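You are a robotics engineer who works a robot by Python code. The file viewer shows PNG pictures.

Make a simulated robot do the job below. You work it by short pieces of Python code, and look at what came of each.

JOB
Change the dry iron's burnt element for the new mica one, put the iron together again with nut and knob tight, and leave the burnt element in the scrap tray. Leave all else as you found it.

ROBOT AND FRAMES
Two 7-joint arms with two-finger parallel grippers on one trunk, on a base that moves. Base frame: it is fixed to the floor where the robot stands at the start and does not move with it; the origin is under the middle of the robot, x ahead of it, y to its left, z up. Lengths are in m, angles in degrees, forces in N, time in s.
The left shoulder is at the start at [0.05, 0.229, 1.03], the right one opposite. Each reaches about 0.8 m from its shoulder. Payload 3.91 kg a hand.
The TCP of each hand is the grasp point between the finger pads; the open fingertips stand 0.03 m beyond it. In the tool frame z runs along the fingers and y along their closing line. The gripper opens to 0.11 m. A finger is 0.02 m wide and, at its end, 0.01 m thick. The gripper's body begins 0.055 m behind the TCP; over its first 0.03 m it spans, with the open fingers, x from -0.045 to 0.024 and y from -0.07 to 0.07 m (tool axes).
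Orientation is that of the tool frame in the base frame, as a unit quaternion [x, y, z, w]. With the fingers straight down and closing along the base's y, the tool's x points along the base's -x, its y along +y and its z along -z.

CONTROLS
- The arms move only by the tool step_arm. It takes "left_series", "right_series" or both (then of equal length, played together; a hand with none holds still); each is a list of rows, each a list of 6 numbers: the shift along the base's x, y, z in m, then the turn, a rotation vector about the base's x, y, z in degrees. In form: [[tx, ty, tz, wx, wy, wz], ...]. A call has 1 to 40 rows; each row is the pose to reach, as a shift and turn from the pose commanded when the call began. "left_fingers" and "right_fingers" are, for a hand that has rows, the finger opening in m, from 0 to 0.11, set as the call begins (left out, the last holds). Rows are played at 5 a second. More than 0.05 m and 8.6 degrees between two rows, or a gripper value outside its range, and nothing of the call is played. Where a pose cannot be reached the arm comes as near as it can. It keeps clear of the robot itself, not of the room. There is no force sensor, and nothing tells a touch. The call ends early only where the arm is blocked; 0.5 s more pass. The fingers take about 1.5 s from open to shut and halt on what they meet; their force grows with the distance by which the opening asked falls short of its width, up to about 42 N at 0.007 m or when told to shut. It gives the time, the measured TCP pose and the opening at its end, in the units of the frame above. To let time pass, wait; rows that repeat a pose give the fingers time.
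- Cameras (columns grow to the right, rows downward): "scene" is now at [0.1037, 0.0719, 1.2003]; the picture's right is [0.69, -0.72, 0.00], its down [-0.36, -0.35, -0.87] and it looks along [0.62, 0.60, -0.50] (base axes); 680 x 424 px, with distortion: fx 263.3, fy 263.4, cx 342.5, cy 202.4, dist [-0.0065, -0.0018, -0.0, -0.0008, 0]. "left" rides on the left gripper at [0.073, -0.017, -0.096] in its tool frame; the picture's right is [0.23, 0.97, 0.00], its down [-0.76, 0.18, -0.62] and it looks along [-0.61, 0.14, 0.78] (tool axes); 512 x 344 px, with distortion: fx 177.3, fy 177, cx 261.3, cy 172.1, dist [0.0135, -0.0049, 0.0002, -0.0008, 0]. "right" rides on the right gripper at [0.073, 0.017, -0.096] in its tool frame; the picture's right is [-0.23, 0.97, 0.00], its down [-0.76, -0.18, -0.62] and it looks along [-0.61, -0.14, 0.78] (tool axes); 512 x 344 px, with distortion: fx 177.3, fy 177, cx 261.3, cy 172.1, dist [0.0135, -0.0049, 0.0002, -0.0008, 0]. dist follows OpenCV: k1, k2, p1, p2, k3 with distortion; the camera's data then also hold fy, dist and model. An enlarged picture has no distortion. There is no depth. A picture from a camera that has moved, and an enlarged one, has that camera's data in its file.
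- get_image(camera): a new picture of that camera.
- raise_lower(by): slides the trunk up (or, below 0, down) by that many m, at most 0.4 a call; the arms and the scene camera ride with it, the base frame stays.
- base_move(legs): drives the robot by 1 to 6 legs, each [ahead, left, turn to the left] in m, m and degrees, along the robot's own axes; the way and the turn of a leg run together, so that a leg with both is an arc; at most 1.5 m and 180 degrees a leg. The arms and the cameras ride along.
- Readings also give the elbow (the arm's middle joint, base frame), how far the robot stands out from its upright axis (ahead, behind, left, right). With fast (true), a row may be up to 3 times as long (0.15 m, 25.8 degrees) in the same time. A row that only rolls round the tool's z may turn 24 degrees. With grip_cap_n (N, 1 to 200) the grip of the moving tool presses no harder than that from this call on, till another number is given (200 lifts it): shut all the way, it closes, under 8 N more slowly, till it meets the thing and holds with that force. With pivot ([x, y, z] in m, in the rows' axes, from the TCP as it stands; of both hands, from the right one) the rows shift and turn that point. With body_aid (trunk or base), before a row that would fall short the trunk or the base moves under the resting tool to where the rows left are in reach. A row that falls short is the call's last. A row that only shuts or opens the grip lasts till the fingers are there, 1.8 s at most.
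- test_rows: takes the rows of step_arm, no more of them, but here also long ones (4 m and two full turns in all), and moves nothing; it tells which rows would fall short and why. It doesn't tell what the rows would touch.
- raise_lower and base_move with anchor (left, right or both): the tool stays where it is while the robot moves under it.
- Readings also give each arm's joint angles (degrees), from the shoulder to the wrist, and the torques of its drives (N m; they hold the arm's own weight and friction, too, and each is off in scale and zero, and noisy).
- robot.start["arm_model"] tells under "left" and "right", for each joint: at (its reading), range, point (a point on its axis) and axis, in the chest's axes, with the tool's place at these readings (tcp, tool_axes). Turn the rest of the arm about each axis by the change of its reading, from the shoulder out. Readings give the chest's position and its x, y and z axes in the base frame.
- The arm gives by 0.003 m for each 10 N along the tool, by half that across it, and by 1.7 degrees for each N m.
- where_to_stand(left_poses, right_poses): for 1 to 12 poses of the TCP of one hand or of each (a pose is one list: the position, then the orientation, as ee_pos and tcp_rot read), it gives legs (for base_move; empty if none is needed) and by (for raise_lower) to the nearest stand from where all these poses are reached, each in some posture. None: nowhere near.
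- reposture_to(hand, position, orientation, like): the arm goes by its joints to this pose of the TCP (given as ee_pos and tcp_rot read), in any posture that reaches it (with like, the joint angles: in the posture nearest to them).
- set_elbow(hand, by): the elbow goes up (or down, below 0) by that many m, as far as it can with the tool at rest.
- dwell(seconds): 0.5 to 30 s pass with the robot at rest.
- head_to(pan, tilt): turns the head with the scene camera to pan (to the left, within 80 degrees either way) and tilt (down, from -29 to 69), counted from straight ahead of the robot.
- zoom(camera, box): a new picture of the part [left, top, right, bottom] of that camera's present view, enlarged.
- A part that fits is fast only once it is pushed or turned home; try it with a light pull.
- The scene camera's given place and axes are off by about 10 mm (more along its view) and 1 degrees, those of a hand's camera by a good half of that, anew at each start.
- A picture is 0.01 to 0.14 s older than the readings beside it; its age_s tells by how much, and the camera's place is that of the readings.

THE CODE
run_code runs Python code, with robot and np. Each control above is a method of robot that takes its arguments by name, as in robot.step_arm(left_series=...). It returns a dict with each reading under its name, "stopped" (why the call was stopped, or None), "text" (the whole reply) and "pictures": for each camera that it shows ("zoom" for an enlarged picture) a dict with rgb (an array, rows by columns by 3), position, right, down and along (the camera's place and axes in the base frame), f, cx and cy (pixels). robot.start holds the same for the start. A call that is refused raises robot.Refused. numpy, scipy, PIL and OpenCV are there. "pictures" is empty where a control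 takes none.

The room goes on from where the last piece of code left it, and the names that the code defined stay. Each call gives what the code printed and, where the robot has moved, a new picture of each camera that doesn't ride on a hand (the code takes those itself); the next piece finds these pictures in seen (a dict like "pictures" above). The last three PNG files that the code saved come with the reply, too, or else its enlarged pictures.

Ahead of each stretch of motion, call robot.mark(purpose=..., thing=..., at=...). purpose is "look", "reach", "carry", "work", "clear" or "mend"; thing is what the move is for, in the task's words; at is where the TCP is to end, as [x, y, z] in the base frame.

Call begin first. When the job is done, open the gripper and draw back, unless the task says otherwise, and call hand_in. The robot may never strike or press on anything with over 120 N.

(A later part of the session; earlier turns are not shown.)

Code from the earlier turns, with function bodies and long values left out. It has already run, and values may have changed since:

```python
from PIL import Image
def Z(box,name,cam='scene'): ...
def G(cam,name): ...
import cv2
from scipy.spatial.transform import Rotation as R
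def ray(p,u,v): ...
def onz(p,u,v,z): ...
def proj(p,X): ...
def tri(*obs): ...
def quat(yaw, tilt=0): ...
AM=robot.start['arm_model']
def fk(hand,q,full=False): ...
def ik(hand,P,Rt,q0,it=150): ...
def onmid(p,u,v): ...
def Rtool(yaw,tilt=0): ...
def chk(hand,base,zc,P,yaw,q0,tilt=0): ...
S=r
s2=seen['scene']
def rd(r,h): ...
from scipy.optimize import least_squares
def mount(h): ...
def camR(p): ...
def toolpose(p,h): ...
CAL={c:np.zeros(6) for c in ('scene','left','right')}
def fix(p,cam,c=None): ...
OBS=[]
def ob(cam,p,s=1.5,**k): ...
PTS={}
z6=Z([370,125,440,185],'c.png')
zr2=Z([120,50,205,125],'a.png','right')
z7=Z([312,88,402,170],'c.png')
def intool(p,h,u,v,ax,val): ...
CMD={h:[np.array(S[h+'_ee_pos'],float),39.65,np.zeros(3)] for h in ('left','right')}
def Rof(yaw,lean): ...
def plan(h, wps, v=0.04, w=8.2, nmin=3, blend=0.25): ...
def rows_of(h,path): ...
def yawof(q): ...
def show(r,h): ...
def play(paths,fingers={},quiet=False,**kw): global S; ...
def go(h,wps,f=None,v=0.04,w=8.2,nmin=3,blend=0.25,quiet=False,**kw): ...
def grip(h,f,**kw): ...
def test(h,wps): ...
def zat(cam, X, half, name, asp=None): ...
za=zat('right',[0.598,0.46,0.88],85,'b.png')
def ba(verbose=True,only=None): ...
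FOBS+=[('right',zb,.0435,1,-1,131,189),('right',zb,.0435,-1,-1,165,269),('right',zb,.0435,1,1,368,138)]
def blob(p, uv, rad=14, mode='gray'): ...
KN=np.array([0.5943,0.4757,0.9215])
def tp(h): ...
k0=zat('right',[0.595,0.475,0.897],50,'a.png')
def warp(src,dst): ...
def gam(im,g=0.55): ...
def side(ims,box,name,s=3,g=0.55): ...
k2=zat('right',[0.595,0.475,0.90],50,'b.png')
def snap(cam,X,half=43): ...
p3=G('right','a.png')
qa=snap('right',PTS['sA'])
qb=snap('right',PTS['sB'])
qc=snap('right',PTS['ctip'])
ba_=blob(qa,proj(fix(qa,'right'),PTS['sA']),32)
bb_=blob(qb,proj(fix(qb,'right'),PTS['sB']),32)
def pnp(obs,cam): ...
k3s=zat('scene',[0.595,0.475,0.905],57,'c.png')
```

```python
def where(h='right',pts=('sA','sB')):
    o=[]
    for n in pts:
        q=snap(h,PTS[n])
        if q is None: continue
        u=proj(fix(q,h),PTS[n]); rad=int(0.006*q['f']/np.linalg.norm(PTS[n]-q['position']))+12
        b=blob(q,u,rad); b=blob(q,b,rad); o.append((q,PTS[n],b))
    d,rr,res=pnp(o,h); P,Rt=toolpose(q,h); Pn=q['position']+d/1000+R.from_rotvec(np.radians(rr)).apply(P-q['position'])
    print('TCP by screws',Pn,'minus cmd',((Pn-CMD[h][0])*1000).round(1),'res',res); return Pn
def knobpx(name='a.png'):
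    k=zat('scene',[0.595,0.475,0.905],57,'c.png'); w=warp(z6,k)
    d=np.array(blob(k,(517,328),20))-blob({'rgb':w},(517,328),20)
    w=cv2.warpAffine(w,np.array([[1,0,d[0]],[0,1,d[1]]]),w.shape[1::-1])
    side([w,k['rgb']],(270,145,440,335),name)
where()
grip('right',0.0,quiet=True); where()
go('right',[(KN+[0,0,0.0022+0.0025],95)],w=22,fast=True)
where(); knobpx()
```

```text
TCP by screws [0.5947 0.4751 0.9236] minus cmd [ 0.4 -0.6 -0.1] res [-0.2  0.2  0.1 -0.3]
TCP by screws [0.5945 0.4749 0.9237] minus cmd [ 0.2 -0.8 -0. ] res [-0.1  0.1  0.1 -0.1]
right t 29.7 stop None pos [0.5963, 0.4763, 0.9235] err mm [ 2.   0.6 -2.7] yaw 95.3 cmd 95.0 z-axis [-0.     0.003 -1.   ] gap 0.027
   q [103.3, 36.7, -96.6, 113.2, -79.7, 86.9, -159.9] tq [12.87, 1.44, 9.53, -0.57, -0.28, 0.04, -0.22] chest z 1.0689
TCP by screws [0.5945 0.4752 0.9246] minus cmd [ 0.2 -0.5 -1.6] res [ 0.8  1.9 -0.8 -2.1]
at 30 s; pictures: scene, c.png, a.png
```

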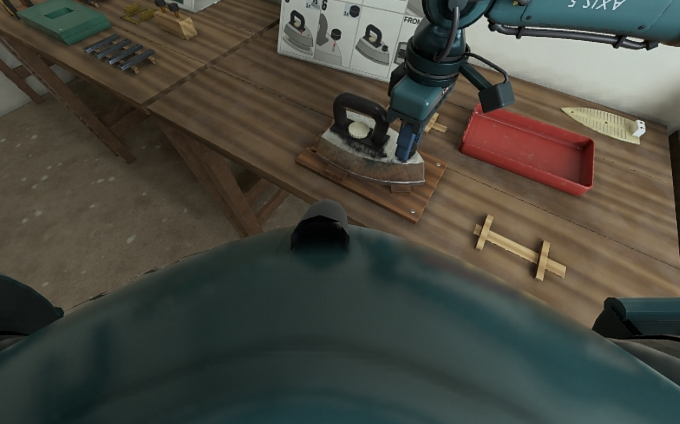

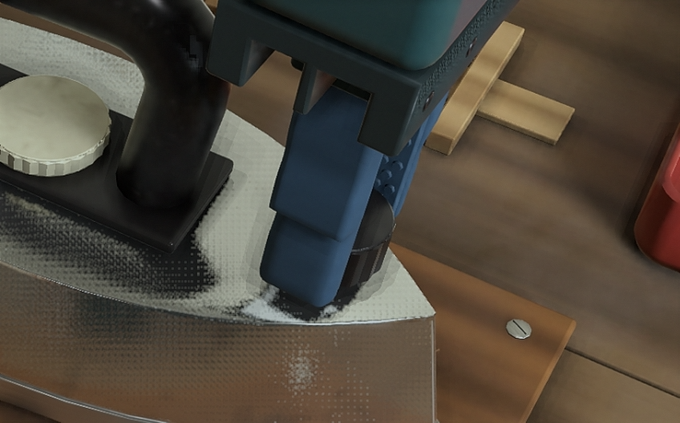

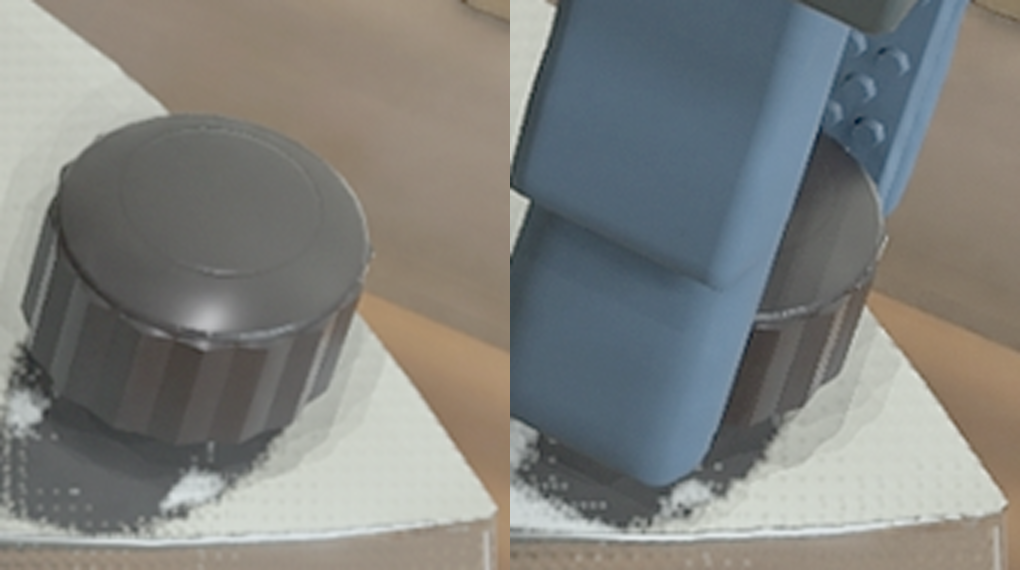

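```python
def unscrew(xy,z,y0=-225,y1=95,op=0.039,pre=0.0016):
    grip('right',op,quiet=True)
    go('right',[((xy[0],xy[1],z),y0)],w=23.5,fast=True,quiet=True)
    grip('right',0.0,quiet=True); a=where()
    go('right',[((xy[0],xy[1],z+0.0009+pre),y1)],w=22,fast=True)
    b=where(); print('rise',round((b[2]-a[2])*1000,1)); return b[2]-a[2]
unscrew(KN,0.9230)
knobpx()
```

```text
TCP by screws [0.5949 0.4746 0.9226] minus cmd [ 0.6 -1.1 -0.4] res [-0.1  0.4  0.1 -0.4]
right t 38.2 stop None pos [0.5951, 0.4767, 0.9234] err mm [ 0.8  1.  -2.1] yaw 95.4 cmd 95.0 z-axis [ 0.    -0.003 -1.   ] gap 0.0267
   q [102.0, 36.7, -95.6, 113.1, -80.5, 87.8, -159.7] tq [13.43, 0.83, 9.93, -0.47, -0.21, -0.31, -0.14] chest z 1.0688
TCP by screws [0.5945 0.4751 0.9236] minus cmd [ 0.2 -0.6 -1.9] res [ 0.4  1.3 -0.4 -1.4]
rise 1.0
at 38 s; pictures: scene, c.png, a.png
```

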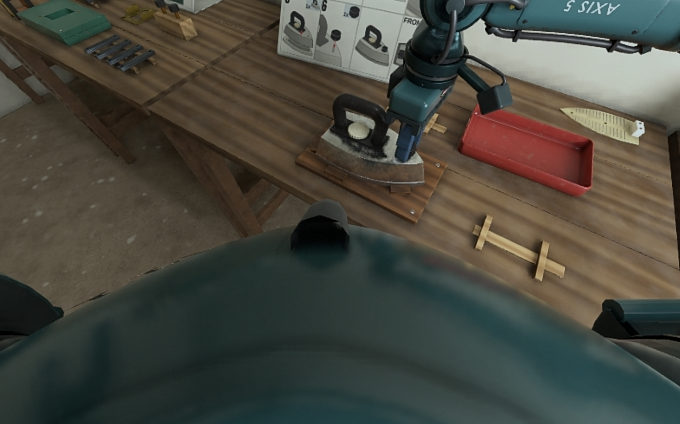

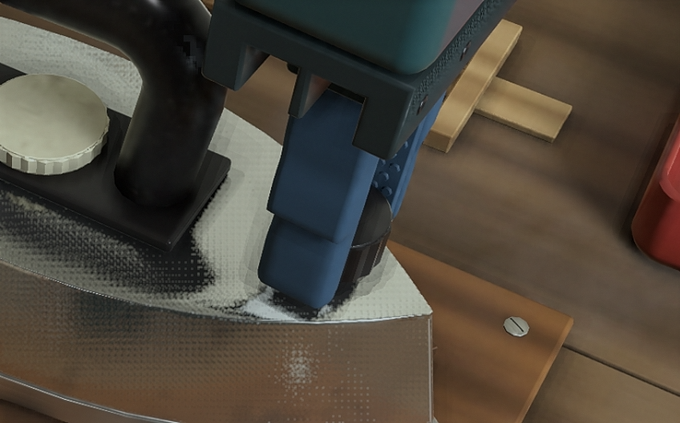

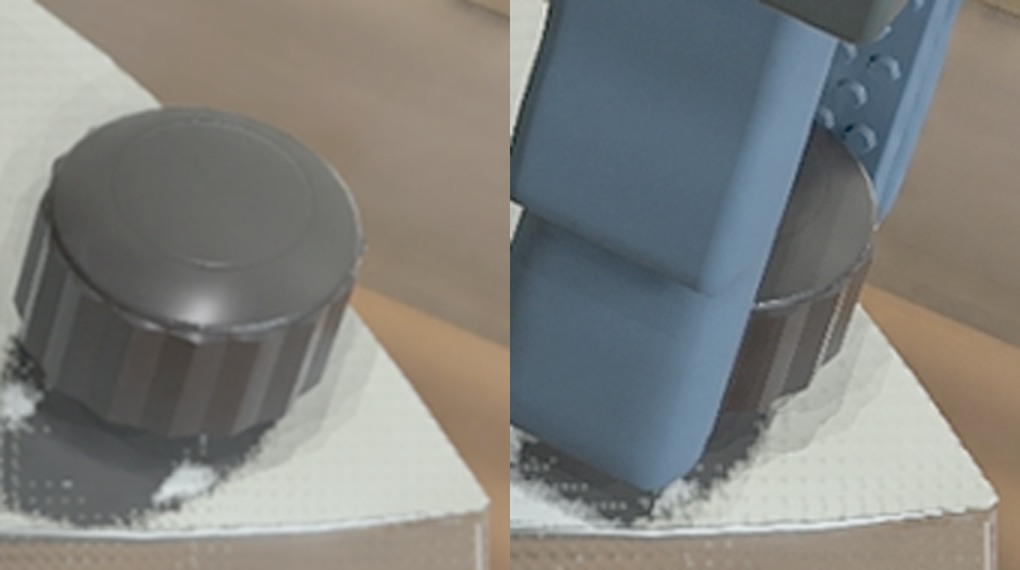

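```python
nst=3
for z in (0.9235,0.9243):
    d=unscrew(KN,z); nst+=1
    if d>0.0017: break
print(nst); knobpx()
```

```text
TCP by screws [0.5948 0.4743 0.9227] minus cmd [ 0.5 -1.4 -0.8] res [-0.   0.   0.1 -0. ]
right t 47.4 stop None pos [0.5947, 0.4756, 0.9228] err mm [ 0.4 -0.1 -3.2] yaw 95.1 cmd 95.0 z-axis [ 0.001 -0.001 -1.   ] gap 0.0266
   q [102.0, 36.8, -95.4, 113.3, -80.5, 87.9, -159.6] tq [13.3, 1.45, 9.87, -0.71, -0.25, -0.06, -0.18] chest z 1.0682
TCP by screws [0.5946 0.4745 0.9237] minus cmd [ 0.3 -1.2 -2.3] res [ 0.6  1.5 -0.6 -1.7]
rise 1.0
TCP by screws [0.5948 0.4742 0.9238] minus cmd [ 0.5 -1.5 -0.5] res [-0.   0.3  0.1 -0.3]
right t 55.8 stop None pos [0.5951, 0.4755, 0.9257] err mm [ 0.8 -0.2 -1.1] yaw 95.3 cmd 95.0 z-axis [ 0.003  0.003 -1.   ] gap 0.0269
   q [101.5, 37.0, -94.8, 113.5, -80.9, 88.2, -159.7] tq [11.2, 1.53, 8.14, -0.36, -0.08, -0.03, -0.12] chest z 1.0718
TCP by screws [0.5944 0.4742 0.9269] minus cmd [ 0.1 -1.5  0.1] res [ 0.5  1.2 -0.5 -1.4]
rise 3.1
5
at 56 s; pictures: scene, c.png, a.png
```

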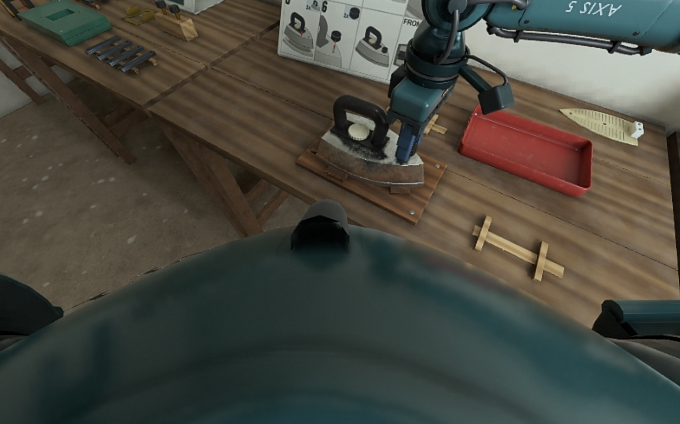

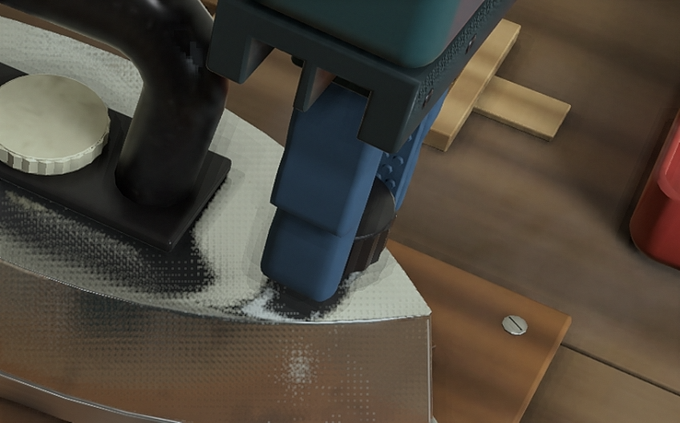

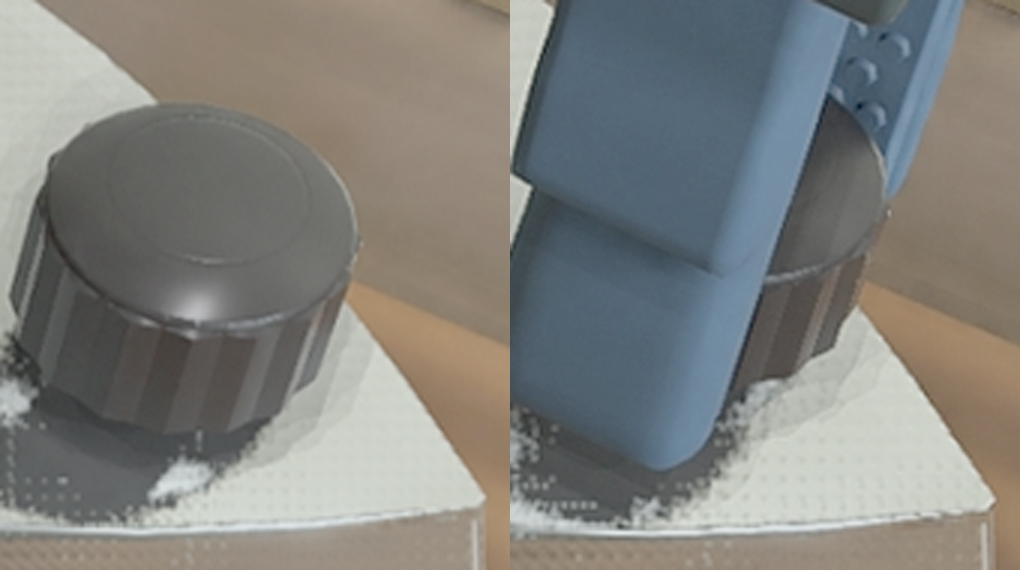

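```python
def ortho(p,cam,z,x0,x1,y0,y1,res=0.001,name='a.png',grid=0.05):
    q=fix(p,cam); xs=np.arange(x1,x0,-res); ys=np.arange(y1,y0,-res)
    X,Y=np.meshgrid(xs,ys,indexing='ij'); W=np.stack([X,Y,np.full_like(X,z)],-1)-q['position']
    x=W@q['right']/(W@q['along']); y=W@q['down']/(W@q['along'])
    if q.get('dist') is not None:
        k1,k2,p1_,p2_,k3=q['dist']; r2=x*x+y*y; k=1+k1*r2+k2*r2*r2; x,y=x*k+2*p1_*x*y+p2_*(r2+2*x*x), y*k+p1_*(r2+2*y*y)+2*p2_*x*y
    im=cv2.remap(p['rgb'],(x*q['f']+q['cx']).astype('f4'),(y*q.get('fy',q['f'])+q['cy']).astype('f4'),cv2.INTER_CUBIC)
    im=gam(im,0.7).copy()
    if grid:
        for gx in np.arange(np.ceil(x0/grid)*grid,x1,grid):
            v=int(round((x1-gx)/res)); im[min(v,len(xs)-1),::4]=(0,255,255); cv2.putText(im,'%.3f'%gx,(2,v-2),0,0.35,(255,255,0))
        for gy in np.arange(np.ceil(y0/grid)*grid,y1,grid):
            u=int(round((y1-gy)/res)); im[::4,min(u,len(ys)-1)]=(0,255,255); cv2.putText(im,'%.3f'%gy,(u+2,10),0,0.35,(255,255,0))
    if name: Image.fromarray(im).save(name)
    return im
ortho(s2,'scene',0.818,0.40,1.10,0.0,1.0)
q=snap('right',[0.53,0.395,0.82],50); Image.fromarray(q['rgb']).save('b.png'); qT1=q
qT2=zat('scene',[0.53,0.395,0.82],57,'c.png')
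```

```text
at 56 s; pictures: a.png, b.png, c.png
```

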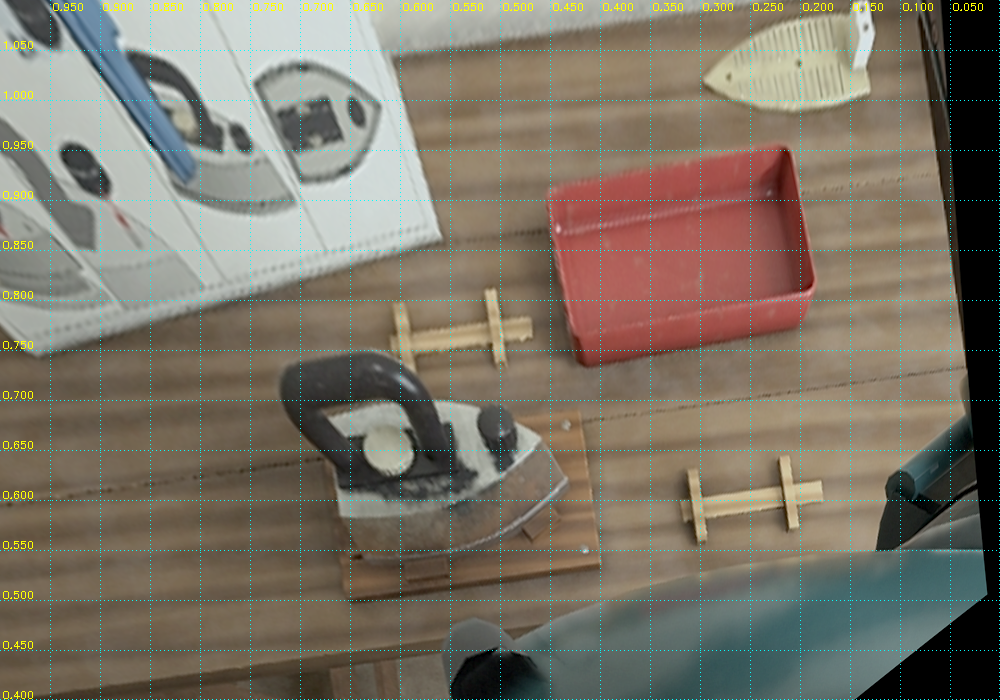

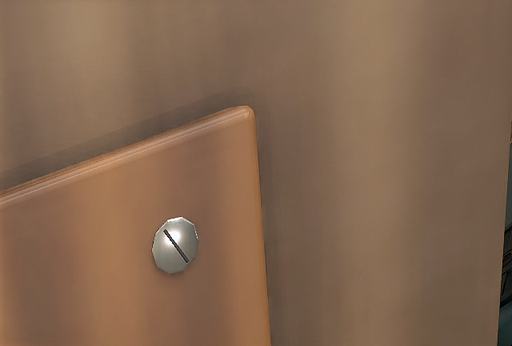

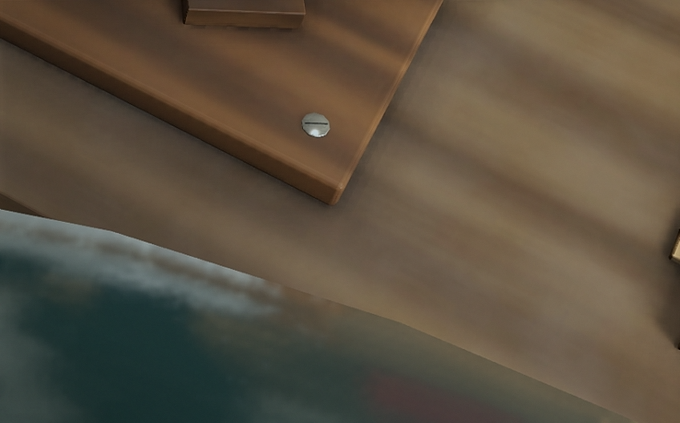

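```python
nb=np.array([np.cos(np.radians(8.2)),np.sin(np.radians(8.2)),0])
for z in (0.815,0.818,0.821):
    print(z,[round(onz(fix(p,c),u,v,z)@nb,4) for p,c,u,v in [(za,'right',407,197),(za,'right',414,300),(zr2,'right',0,236),(zr2,'right',99,264),(z6,'scene',629,305),(z6,'scene',679,328),(z7,'scene',0,70),(z7,'scene',217,162)]])
zq=zat('scene',[0.6,0.25,0.82],70,'a.png')
```

```text
0.815 [np.float64(0.7304), np.float64(0.7297), np.float64(0.7328), np.float64(0.7326), np.float64(0.733), np.float64(0.7325), np.float64(0.7335), np.float64(0.7341)]
0.818 [np.float64(0.7299), np.float64(0.7292), np.float64(0.7312), np.float64(0.731), np.float64(0.7301), np.float64(0.7295), np.float64(0.7305), np.float64(0.7311)]
0.821 [np.float64(0.7293), np.float64(0.7286), np.float64(0.7295), np.float64(0.7293), np.float64(0.7271), np.float64(0.7266), np.float64(0.7276), np.float64(0.7281)]
at 56 s; pictures: a.png
```

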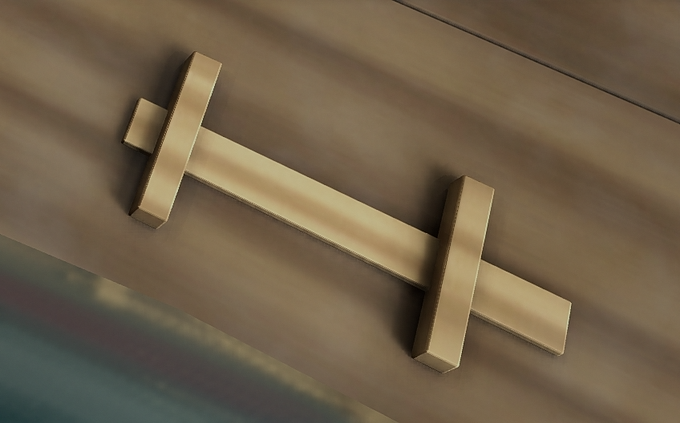

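```python
ZT=0.8185
KSET=np.array([0.668,0.362,0.8545])
robot.mark(purpose='carry',thing='knob (to the bench)',at=KSET.tolist())
go('right',[((KN[0],KN[1],0.962),None),((0.645,0.39,0.955),None),((KSET[0],KSET[1],0.872),None)],v=0.03,blend=0.35)
q1=zat('scene',[KSET[0],KSET[1],0.84],57,'a.png')
q2=zat('scene',[0.595,0.475,0.89],57,'b.png')
G('right','c.png');
P,Rt=tp('right')
print(proj(fix(q1,'scene'),[P[0],P[1],P[2]-0.0365]),proj(fix(q1,'scene'),[P[0],P[1],ZT]))
where()
```

```text
right t 57.7 stop None pos [0.6594, 0.3728, 0.9072] err mm [-8.6 10.8 35.2] yaw 94.6 cmd 95.0 z-axis [-0.003  0.003 -1.   ] gap 0.0269
   q [83.1, 59.4, -76.2, 121.9, -88.9, 98.3, -172.8] tq [10.29, 1.48, 7.17, 0.51, -0.05, -0.14, -0.1] chest z 1.0688
[337.4104 145.7444] [264.7235 252.5219]
TCP by screws [0.6571 0.3749 0.9126] minus cmd [-10.9  12.9  40.6] res [ -2.4 -12.5   2.7  14. ]
at 58 s; pictures: scene, a.png, b.png, c.png
```

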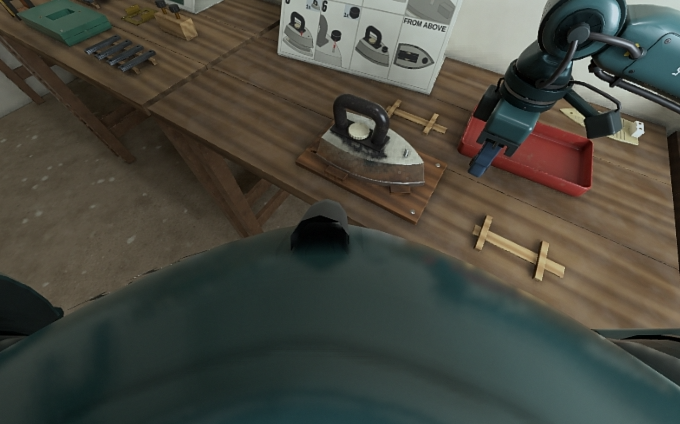

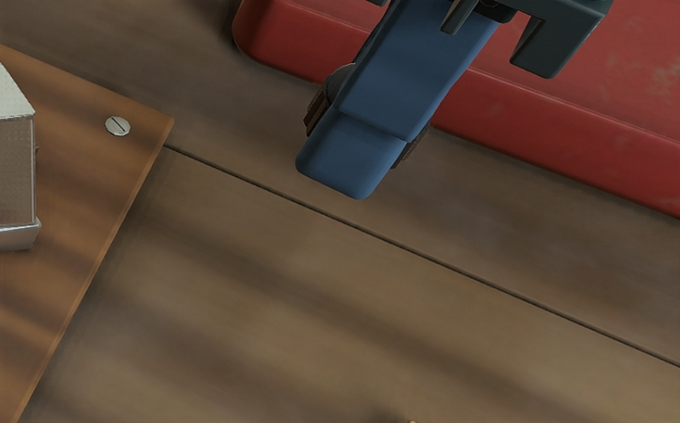

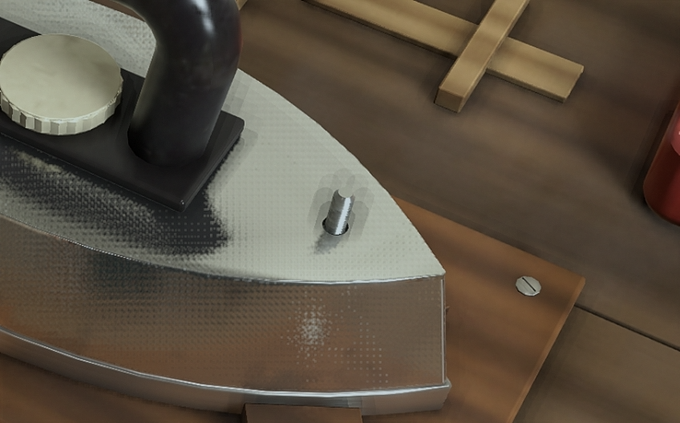

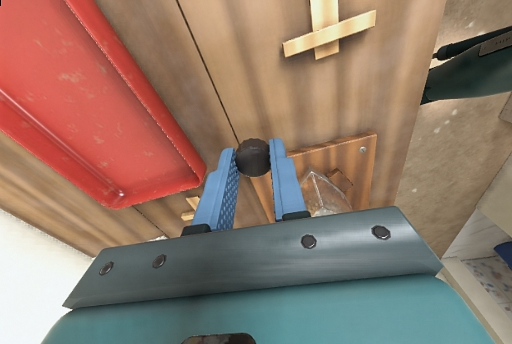

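```python
print(S['text']); print([k for k in S])
sv=CMD['right']; CMD['right']=[KN+[0,0,0.0053],95,np.zeros(3)]
pp=plan('right',[((KN[0],KN[1],0.962),None),((0.645,0.39,0.955),None),((KSET[0],KSET[1],0.872),None)],v=0.03,blend=0.35); print(pp[:,:4]); CMD['right']=sv
```

```text
t: 57.7
left_ee_pos: [0.1783, 0.7973, 1.0975]
left_tcp_rot: [-0.339, 0.941, 0.0, 0.001]
left_finger_gap: 0.1098
left_joint angles: [23.2, 117.3, 3.4, 114.6, 125.5, -103.1, 23.9]
left_joint torques: [4.64, 8.16, 4.71, -2.53, -0.09, 0.03, -0.04]
left_elbow: [-0.0967, 0.7055, 1.2107]
right_ee_pos: [0.6594, 0.3728, 0.9072]
right_tcp_rot: [0.735, -0.678, -0.002, 0.0]
right_finger_gap: 0.0269
right_joint angles: [83.1, 59.4, -76.2, 121.9, -88.9, 98.3, -172.8]
right_joint torques: [10.29, 1.48, 7.17, 0.51, -0.05, -0.14, -0.1]
right_elbow: [0.7006, 0.0772, 1.0529]
right hand out of reach, approached as far as the arm can: row 7 (row 7: joint 7 at its end (1 is at the shoulder); short by 0.009 m and 1.0 degrees)
right joints allow a turn about the tool's z of: [340.0, 0.0]
trunk travel left (down, up): [-0.29, 0.213]
robot x, y, heading: [0.2174, 0.308, 39.7]
stands out: [0.44, 0.295, 0.576, 0.55]
chest position: [0.2181, 0.3087, 1.0688]
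chest axes: [[0.7692, 0.639, -0.0001], [-0.639, 0.7692, -0.0001], [0.0001, 0.0001, 1.0]]
head pan, tilt: [0.0, 58.0]
['stopped', 'text', 't', 'left_ee_pos', 'left_tcp_rot', 'left_finger_gap', 'left_joint angles', 'left_joint torques', 'left_elbow', 'right_ee_pos', 'right_tcp_rot', 'right_finger_gap', 'right_joint angles', 'right_joint torques', 'right_elbow', 'right hand out of reach, approached as far as the arm can', "right joints allow a turn about the tool's z of", 'trunk travel left (down, up)', 'robot x, y, heading', 'stands out', 'chest position', 'chest axes', 'head pan, tilt', 'pictures']
[[ 0.5943  0.4757  0.9387 95.    ]
 [ 0.5972  0.4708  0.9603 95.    ]
 [ 0.6123  0.4453  0.9595 95.    ]
 [ 0.6274  0.4198  0.9574 95.    ]
 [ 0.6421  0.3957  0.9492 95.    ]
 [ 0.6529  0.3804  0.9266 95.    ]
 [ 0.6604  0.3712  0.8993 95.    ]
 [ 0.6655  0.3651  0.8811 95.    ]
 [ 0.668   0.362   0.872  95.    ]]
at 58 s; pictures: none, as the robot has not moved
```

```python
def play(paths,fingers={},quiet=False,**kw):
    global S
    n=max(len(p) for p in paths.values()); a={}
    for h,p in paths.items():
        p=np.r_[p,np.repeat(p[-1:],n-len(p),0)]; paths[h]=p; a[h+'_series']=rows_of(h,p)
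    if n>1:
        t=robot.test_rows(**a)['text']
        if 'every row is in reach' not in t: print(t); raise RuntimeError('not in reach, nothing moved')
    for h in paths:
        if fingers.get(h) is not None: a[h+'_fingers']=fingers[h]
    r=robot.step_arm(**a,**kw); S=r
    for h,p in paths.items():
        CMD[h]=[p[-1,:3].copy(),float(p[-1,3]),p[-1,4:].copy()]
        if not quiet: show(r,h)
    if r['stopped'] or any('out of reach' in k for k in r): print(r['text']); raise RuntimeError('call ended short')
    return r
CMD['right']=[np.array([0.6594,0.3728,0.9072]),94.6,np.zeros(3)]
go('right',[((KSET[0],KSET[1],0.876),70)],v=0.02)
q1=zat('scene',[KSET[0],KSET[1],0.84],57,'a.png')
G('right','c.png');
P,Rt=tp('right'); print(P,np.degrees(np.arctan2(-Rt[0,1],Rt[1,1])),Rt[:,2])
print(proj(fix(q1,'scene'),[P[0],P[1],P[2]-0.0365]),proj(fix(q1,'scene'),[P[0],P[1],ZT]))
where()
```

```text
right t 59.0 stop None pos [0.6677, 0.361, 0.8758] err mm [-0.3 -1.  -0.2] yaw 69.8 cmd 70.0 z-axis [-0.002  0.003 -1.   ] gap 0.0269
   q [79.0, 62.0, -77.7, 122.0, -93.0, 94.8, -150.7] tq [8.98, 2.7, 7.32, 0.12, -0.09, -0.18, -0.19] chest z 1.0683
[0.6673 0.3623 0.8753] 69.81671702471549 [-0.0007  0.0005 -1.    ]
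[337.9267 217.7996] [309.4345 257.3163]
TCP by screws [0.6662 0.362  0.8784] minus cmd [-1.8  0.   2.4] res [-1.9 -3.5  2.5  4.8]
at 59 s; pictures: scene, a.png, c.png
```

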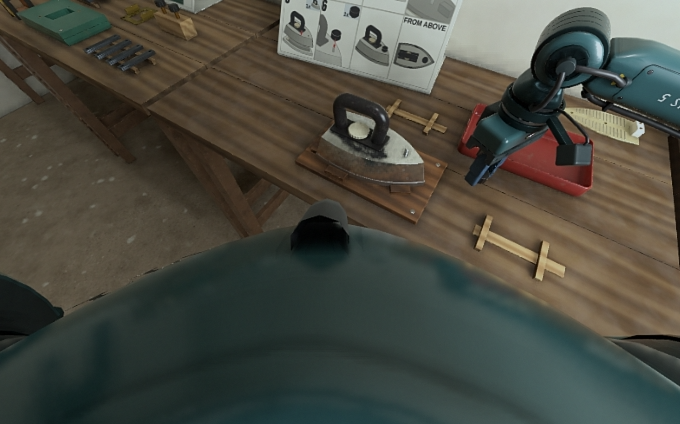

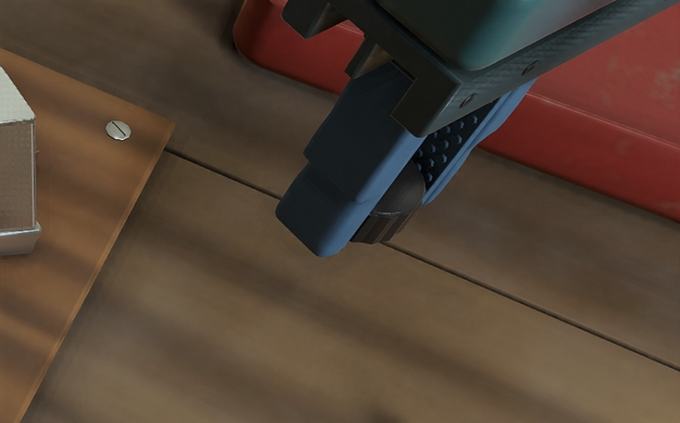

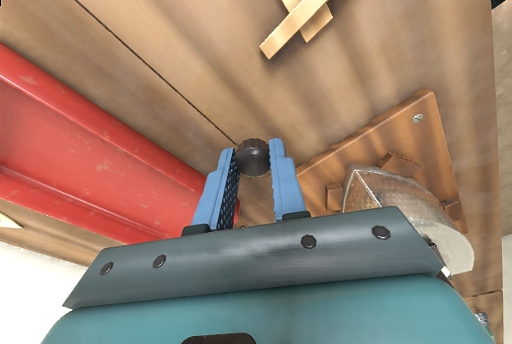

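```python
KSET=np.array([0.654,0.361,0.8548])
go('right',[((KSET[0],KSET[1],0.866),None),(KSET,None)],v=0.010,blend=0.4)
qk=zat('right',[KSET[0],KSET[1],0.83],50,'a.png')
P,Rt=tp('right'); print(P)
robot.mark(purpose='clear',thing='knob',at=[KSET[0],KSET[1],0.95])
grip('right',0.046,quiet=True)
qk2=zat('right',[KSET[0],KSET[1],0.83],50,'b.png')
base=(0.2175,0.3083,39.7)
rng=np.random.default_rng(0); sols=[]
rg=np.array(AM['left']['range'])
for i in range(40):
    q,e=chk('left',base,1.069,(0.582,0.555,1.02),99,rg[:,0]+rng.random(7)*(rg[:,1]-rg[:,0]))
    if e<1e-3:
        _,_,pts,_=fk('left',q,True); print(q.round(0),'elbow',pts[3].round(2))
```

```text
right t 60.3 stop None pos [0.6526, 0.3611, 0.8552] err mm [-1.4  0.1  0.4] yaw 69.9 cmd 70.0 z-axis [ 0.  0. -1.] gap 0.0269
   q [76.3, 61.8, -79.2, 124.5, -96.0, 92.4, -148.2] tq [9.37, 3.6, 7.0, 0.51, -0.07, -0.22, -0.11] chest z 1.0683
[0.6529 0.3609 0.8544]
[ 91.   1. -65.  80. -94. 115. -43.] elbow [0.36 0.22 0.02]
[ 91.   1. -65.  80. -94. 115. -43.] elbow [0.36 0.22 0.02]
[ 142.   -8. -135.   80.  -22.   69.  -71.] elbow [0.25 0.17 0.23]
[ 149.  -17. -147.   80.   -5.   66.  -83.] elbow [0.21 0.13 0.24]
[ 140.   -6. -132.   80.  153.  -70.  112.] elbow [0.26 0.18 0.23]
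[ 97.   4. -73.  80. -86. 108. -43.] elbow [0.36 0.23 0.04]
[ 91.   1. -65.  80. -94. 115. -43.] elbow [0.36 0.22 0.02]
[  91.    1.  -65.   80.   86. -115.  137.] elbow [0.36 0.22 0.02]
[  91.    1.  -65.   80.   86. -115.  137.] elbow [0.36 0.22 0.02]
[116.   5. -98.  80. 116. -90. 132.] elbow [0.33 0.24 0.13]
at 61 s; pictures: scene, a.png, b.png
```

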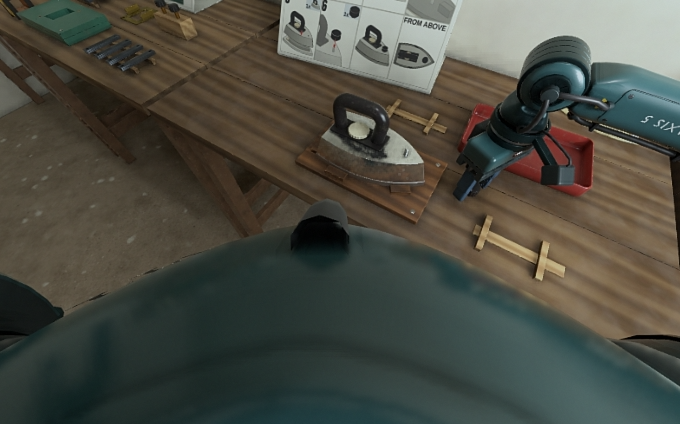

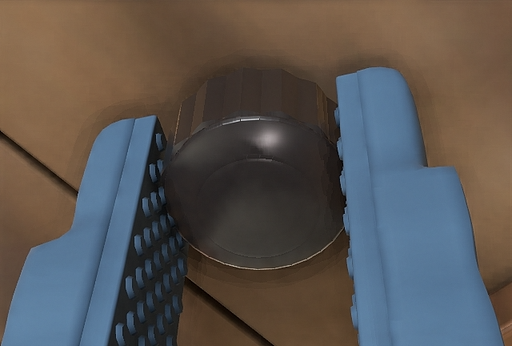

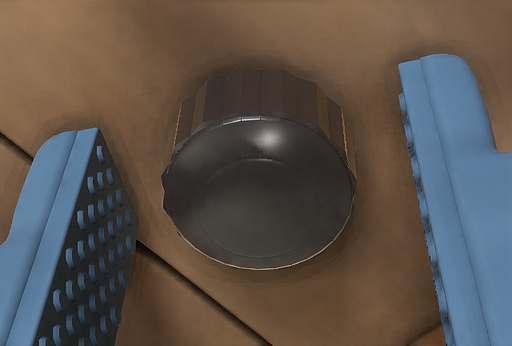

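```python
CMD['left']=[np.array([0.1785,0.7974,1.098]),39.65,np.zeros(3)]
HG=np.array([0.5822,0.5555])
test('left',[((0.45,0.72,1.06),70),((HG[0],HG[1],1.02),99),((HG[0],HG[1],0.955),99),((HG[0],HG[1],1.035),99),((0.55,0.83,1.035),99),((0.55,0.83,0.935),99)]);
for P_ in [(HG[0],HG[1],0.955),(HG[0],HG[1],1.035),(0.55,0.83,1.035),(0.55,0.83,0.935)]:
    print(chk('left',base,1.069,P_,99,[116,5,-98,80,116,-90,132]))
```

```text
left hand would fall short: row 2, 3, 4, 5, 6 (row 2: joint 1, 2 at its end (1 is at the shoulder); short by 0.171 m and 22.0 degrees; another posture of the arm reaches the last pose; with body_aid the robot looks for a place from which the rows are in reach)
(array([ 110.603 ,    5.7654, -101.9673,   84.0302,  111.5731,  -82.9872,
        134.0493]), np.float64(6.362091242140894e-05))
(array([116.9905,   5.0281, -96.9375,  78.0738, 117.1788, -91.5424,
       131.0481]), np.float64(2.5578239917371637e-06))
(array([ 111.7607,   21.687 , -102.7402,   53.5884,  108.8535,  -98.4774,
         90.3329]), np.float64(1.123394761733047e-05))
(array([ 104.038 ,   25.2316, -106.1119,   62.0402,  105.8984,  -87.3097,
         93.9287]), np.float64(1.7545588549382878e-06))
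at 61 s; pictures: scene
```

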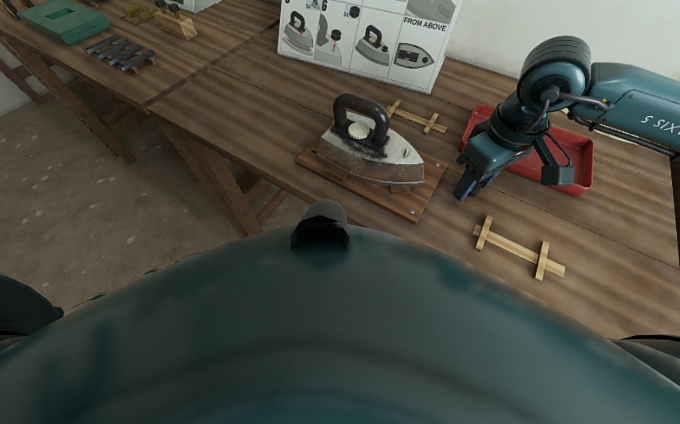

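```python
robot.mark(purpose='clear',thing='knob',at=[0.67,0.32,0.96])
go('right',[((KSET[0],KSET[1],0.91),None),((0.67,0.32,0.96),30)],v=0.035,blend=0.4)
robot.mark(purpose='reach',thing='cover (handle)',at=[HG[0],HG[1],0.955])
PL=[0.575,0.562,1.055]
r=robot.reposture_to(hand='left',position=PL,orientation=quat(99),like=[118,5,-97,78,118,-92,131]); S=r
CMD['left']=[np.array(PL),99.0,np.zeros(3)]
show(r,'left'); print(r['text'])
pl1=G('left','a.png')
```

```text
right t 63.1 stop None pos [0.6695, 0.3188, 0.9596] err mm [-0.5 -1.2 -0.4] yaw 29.5 cmd 30.0 z-axis [-0.002  0.006 -1.   ] gap 0.046
   q [85.9, 69.2, -69.7, 125.1, -81.6, 103.9, -113.1] tq [8.82, 1.58, 7.05, -0.2, 0.06, -0.08, -0.11] chest z 1.0741
left t 67.5 stop None pos [0.5746, 0.5617, 1.0547] err mm [-0.4 -0.3 -0.3] yaw 99.0 cmd 99.0 z-axis [-0.003  0.003 -1.   ] gap 0.1098
   q [117.1, 6.5, -94.6, 78.4, 116.5, -94.3, 131.0] tq [13.61, 2.35, 5.44, -1.99, -0.17, 0.11, -0.02] chest z 1.0741
t: 67.5
left_ee_pos: [0.5746, 0.5617, 1.0547]
left_tcp_rot: [0.76, -0.649, -0.002, 0.0]
left_finger_gap: 0.1098
left_joint angles: [117.1, 6.5, -94.6, 78.4, 116.5, -94.3, 131.0]
left_joint torques: [13.61, 2.35, 5.44, -1.99, -0.17, 0.11, -0.02]
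left_elbow: [0.3131, 0.7047, 1.2162]
right_ee_pos: [0.6699, 0.3191, 0.9597]
right_tcp_rot: [-0.257, 0.967, 0.003, 0.001]
right_finger_gap: 0.046
right_joint angles: [85.4, 69.1, -69.0, 125.0, -81.7, 104.2, -113.3]
right_joint torques: [8.0, 1.99, 7.15, -0.41, 0.0, -0.14, -0.13]
right_elbow: [0.6836, 0.0277, 1.0723]
trunk travel left (down, up): [-0.295, 0.208]
robot x, y, heading: [0.2174, 0.308, 39.7]
stands out: [0.503, 0.295, 0.303, 0.578]
chest position: [0.2176, 0.3091, 1.0741]
chest axes: [[0.7692, 0.639, 0.0], [-0.639, 0.7692, 0.0], [0.0001, 0.0, 1.0]]
head pan, tilt: [0.0, 58.0]
at 68 s; pictures: scene, a.png
```

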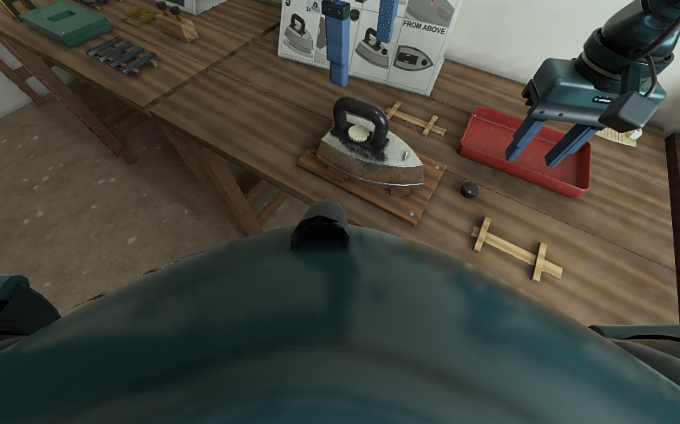

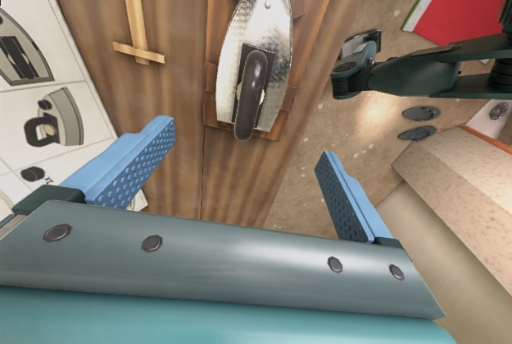

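```python
l1=Z([175,0,345,150],'a.png','left')
for n in PTS: print(n,proj(fix(l1,'left'),PTS[n]).round(1))
r1=zat('right',[0.595,0.475,0.89],43,'b.png')
print(proj(fix(r1,'right'),[0.5948,0.4748,0.8837]),proj(fix(r1,'right'),[0.5948,0.4748,0.8937]),proj(fix(r1,'right'),PTS['ctip']))
sc=zat('scene',[0.595,0.475,0.89],57,'c.png')
print(proj(fix(sc,'scene'),[0.5948,0.4748,0.8837]),proj(fix(sc,'scene'),[0.5948,0.4748,0.8937]),proj(fix(sc,'scene'),PTS['ctip']))
where()
```

```text
ctip [296.2 -97.6]
dial [234.4 217.1]
knob [275.6   4.8]
r2a [ -90.6 -203.6]
sA [415.6 -78.2]
sB [ 174.7 -176.5]
cheel [276.7 303.7]
hbF [290.4 121.2]
hbF2 [251.6 295.5]
[224.0818 158.8683] [276.2014 179.5873] [ 32.4011 126.543 ]
[337.0464 227.6191] [344.7262 203.1587] [445.8462 275.6028]
TCP by screws [0.6684 0.3182 0.9609] minus cmd [-1.6 -1.8  0.9] res [-0.2 -0.2  0.1  0.3]
at 68 s; pictures: a.png, b.png, c.png
```

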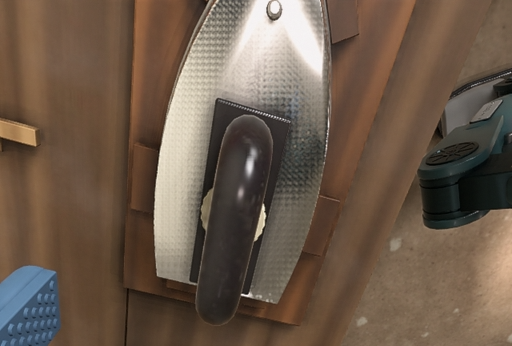

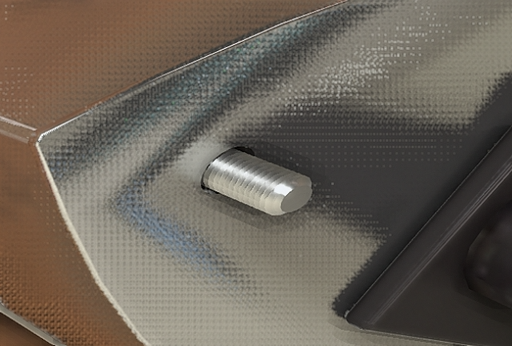

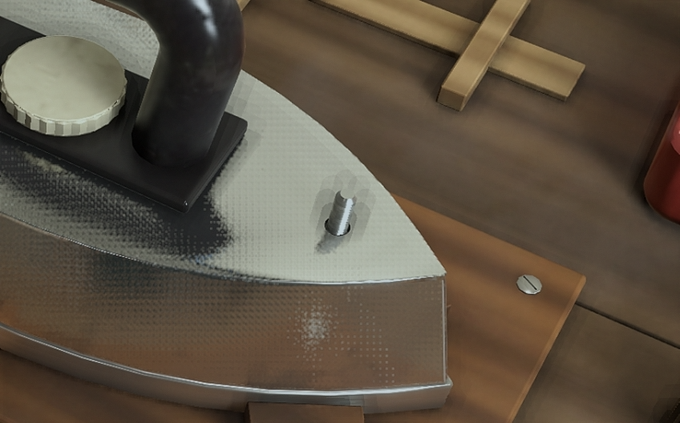

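```python
from scipy.sparse import lil_matrix
STA={}
def key(cam,p): return (cam,)+tuple(np.round(p['position'],4))+tuple(np.round(p['along'],4))
_fix0=fix
def fix(p,cam,c=None):
    M=camR(p); c=CAL[cam] if c is None else c; s=STA.get(key(cam,p),np.zeros(6))
    M=R.from_rotvec(s[3:]).as_matrix()@M
    q=dict(p); q['position']=np.array(p['position'])+s[:3]+M@c[:3]
    q['right'],q['down'],q['along']=(M@R.from_rotvec(c[3:]).as_matrix()).T; return q
def tool(p,h):
    s=STA.get(key(h,p),np.zeros(6)); t,M=mount(h); Rt=R.from_rotvec(s[3:]).as_matrix()@camR(p)@M.T
    return np.array(p['position'])+s[:3]-Rt@t,Rt
def ba(verbose=True,only=None):
    names=sorted({o[0] for o in OBS if len({tuple(np.round(x[2]['position'],2)) for x in OBS if x[0]==o[0]})>1})
    obs=[o for o in OBS if o[0] in names]; cams=['scene','left','right']
    keys=sorted({key(o[1],o[2]) for o in obs}); nk=len(keys)
    X0=[PTS[n] if n in PTS else tri(*[(fix(o[2],o[1]),o[3],o[4]) for o in obs if o[0]==n])[0] for n in names]
    x0=np.r_[np.concatenate([CAL[c] for c in cams]),0,0,0,np.concatenate([STA.get(k,np.zeros(6)) for k in keys]),np.ravel(X0)]
    sig=np.r_[.008,.008,.015,.015,.015,.015,[.005,.005,.008,.009,.009,.009]*2,.0007,.0007,.001,[.0007,.0007,.0007,.002,.002,.002]*nk]
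    ci=np.array([cams.index(o[1]) for o in obs]); ki=np.array([keys.index(key(o[1],o[2])) for o in obs]); ni=np.array([names.index(o[0]) for o in obs])
    M=np.array([camR(o[2]) for o in obs]); Pp=np.array([o[2]['position'] for o in obs]); F=np.array([o[2]['f'] for o in obs])[:,None]
    UV=np.array([[o[3]-o[2]['cx'],o[4]-o[2]['cy']] for o in obs]); SG=np.array([o[5] for o in obs])[:,None]
    def res(x,det=False):
        C=x[:18].reshape(3,6); CR=R.from_rotvec(C[:,3:]).as_matrix(); f=x[18:21]; St=x[21:21+6*nk].reshape(-1,6); X=x[21+6*nk:].reshape(-1,3)
        Mw=R.from_rotvec(St[:,3:]).as_matrix()[ki]@M
        y=np.einsum('nji,nj->ni',Mw,X[ni]-Pp-St[ki,:3])-C[ci,:3]; y=np.einsum('nji,nj->ni',CR[ci],y)
        e=y[:,:2]/y[:,2:]*F-UV; out=[(e/SG).ravel()]; D=[(o[0],o[1],d.round(1)) for o,d in zip(obs,e*y[:,2:]/F*1000)] if det else []
        for h,p,gap,sx,sy,u,v in FOBS:
            t,Mm=MNT[h]; i=cams.index(h); y=CR[i].T@(Mm.T@(np.array([sx*(.01+f[0]),sy*(gap/2+f[1]),.03+f[2]])-t)-C[i,:3])
            e=(y[:2]/y[2]*p['f']-[u-p['cx'],v-p['cy']])*y[2]/p['f']; out.append(e/0.0004); D.append(('finger',h,(e*1000).round(1)))
        out.append(x[:21+6*nk]/sig)
        return D if det else np.concatenate(out)
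    s=least_squares(res,x0,x_scale=0.01,loss='soft_l1',f_scale=2)
    for i,c in enumerate(cams): CAL[c]=s.x[6*i:6*i+6]
    for i,k in enumerate(keys): STA[k]=s.x[21+6*i:27+6*i]
    sd=np.sqrt(np.diag(np.linalg.inv(s.jac.T@s.jac))); o=21+6*nk
    for i,n in enumerate(names): PTS[n]=s.x[o+3*i:o+3+3*i]
    if verbose:
        for i,c in enumerate(cams): print(c,(CAL[c][:3]*1000).round(1),np.degrees(CAL[c][3:]).round(2),'sd',(sd[6*i:6*i+3]*1000).round(1),np.degrees(sd[6*i+3:6*i+6]).round(2))
        print('finger',s.x[18:21]*1000,'cost',round(s.cost,1),len(s.fun))
        for i,n in enumerate(names):
            if only is None or n in only: print(n,PTS[n],(sd[o+3*i:o+3+3*i]*1000).round(1))
        print([d for d in res(s.x,True) if np.abs(d[2]).max()>0.7])
MNT={h:mount(h) for h in('left','right')}
def screws(cam,pts=('sA','sB')):
    for n in pts:
        q=snap(cam,PTS[n],57 if cam=='scene' else 43)
        if q is None: continue
        u=proj(fix(q,cam),PTS[n]); rad=int(0.006*q['f']/np.linalg.norm(PTS[n]-q['position']))+12
        b=blob(q,u,rad); b=blob(q,b,rad); ob(cam,q,1.0,**{n:b}); print(cam,n,np.round(b-u,1))
ob('left',l1,hbF=(291,122),hbB=(216,98),cheel=(277,304),stud2=(274,8))
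ob('right',r1,stud2=(295,196),ctip=(38,137),hbB=(343,317))
ob('scene',sc,stud2=(346,194),ctip=(446,276),hbF=(186,209),hbB=(247,122))
screws('right');screws('scene')
ba()
print(tool(l1,'left'),tool(r1,'right')[0])
for dx in (0,0.008,0.012,0.016):
    t,Mm=MNT['left']; y=R.from_rotvec(CAL['left'][3:]).as_matrix().T@(Mm.T@(np.array([0.0896-dx,0,0.955-0.884])-t)-CAL['left'][:3]); print(dx,y[1]/y[2]*177+172)
```

```text
right sA [ 4.6 18. ]
right sB [5.4 5.5]
scene sA [-0.2 -1.2]
scene sB [  9.5 -13.6]
scene [  6.9  -1.7 -18. ] [ 0.07  0.26 -0.68] sd [1.9 2.3 1.7] [0.27 0.19 0.16]
left [ 7.5 -2.   9.9] [-0.59  0.06 -0.34] sd [1.  1.  1.1] [0.31 0.33 0.19]
right [ 4.  -5.2  0.3] [0.04 0.73 0.2 ] sd [0.4 0.7 1.1] [0.16 0.14 0.12]
finger [-0.1053  0.612  -0.1102] cost 60.0 247
cheel [0.5337 0.6086 0.8834] [0.7 0.8 1.8]
ctip [0.5995 0.4431 0.8837] [0.4 0.5 1.3]
dial [0.5804 0.5637 0.8957] [0.8 0.6 1.7]
hbB [0.6086 0.5165 0.885 ] [0.5 0.7 1.5]
hbF [0.5701 0.5109 0.8882] [0.5 0.5 1.4]
hbF2 [0.553  0.6062 0.8907] [0.9 0.8 1.9]
knob [0.5948 0.4757 0.9054] [0.4 0.5 1.3]
r2a [0.777  0.4706 0.8215] [2.4 1.  2.8]
sA [0.5431 0.4155 0.8313] [0.5 0.5 1.4]
sB [0.6619 0.4328 0.8321] [0.5 0.6 1.5]
stud2 [0.5948 0.4761 0.8964] [0.5 0.6 1.4]
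[('sB', 'scene', array([ 0.8, -1.3])), ('dial', 'scene', array([-0.2, -1.6])), ('ctip', 'scene', array([ 1., -1.])), ('sA', 'scene', array([1.1, 0.7])), ('sB', 'scene', array([ 0.1, -0.9])), ('r2a', 'scene', array([ 1.2, -0.9])), ('sA', 'left', array([-0.6,  1.6])), ('sB', 'left', array([-1.2,  2.6])), ('sA', 'right', array([-0.2,  0.8])), ('sB', 'right', array([0.1, 1.8])), ('sA', 'right', array([0.8, 0.6])), ('hbF', 'scene', array([-0.4,  0.8])), ('hbF', 'scene', array([ 0.3, -1.6])), ('hbB', 'scene', array([0.1, 1.3])), ('sB', 'scene', array([-1.8,  2.8]))]
(array([0.5743, 0.5623, 1.0543]), array([[ 0.1575, -0.9875, -0.0004],
       [-0.9875, -0.1575,  0.0016],
       [-0.0016,  0.0002, -1.    ]])) [0.6692 0.32   0.9602]
0 -7.267840859567343
0.008 9.468943953019107
0.012 17.317528601500783
0.016 24.847693146178898
at 68 s; pictures: 211_zoom.png, 213_zoom.png, 215_zoom.png
```

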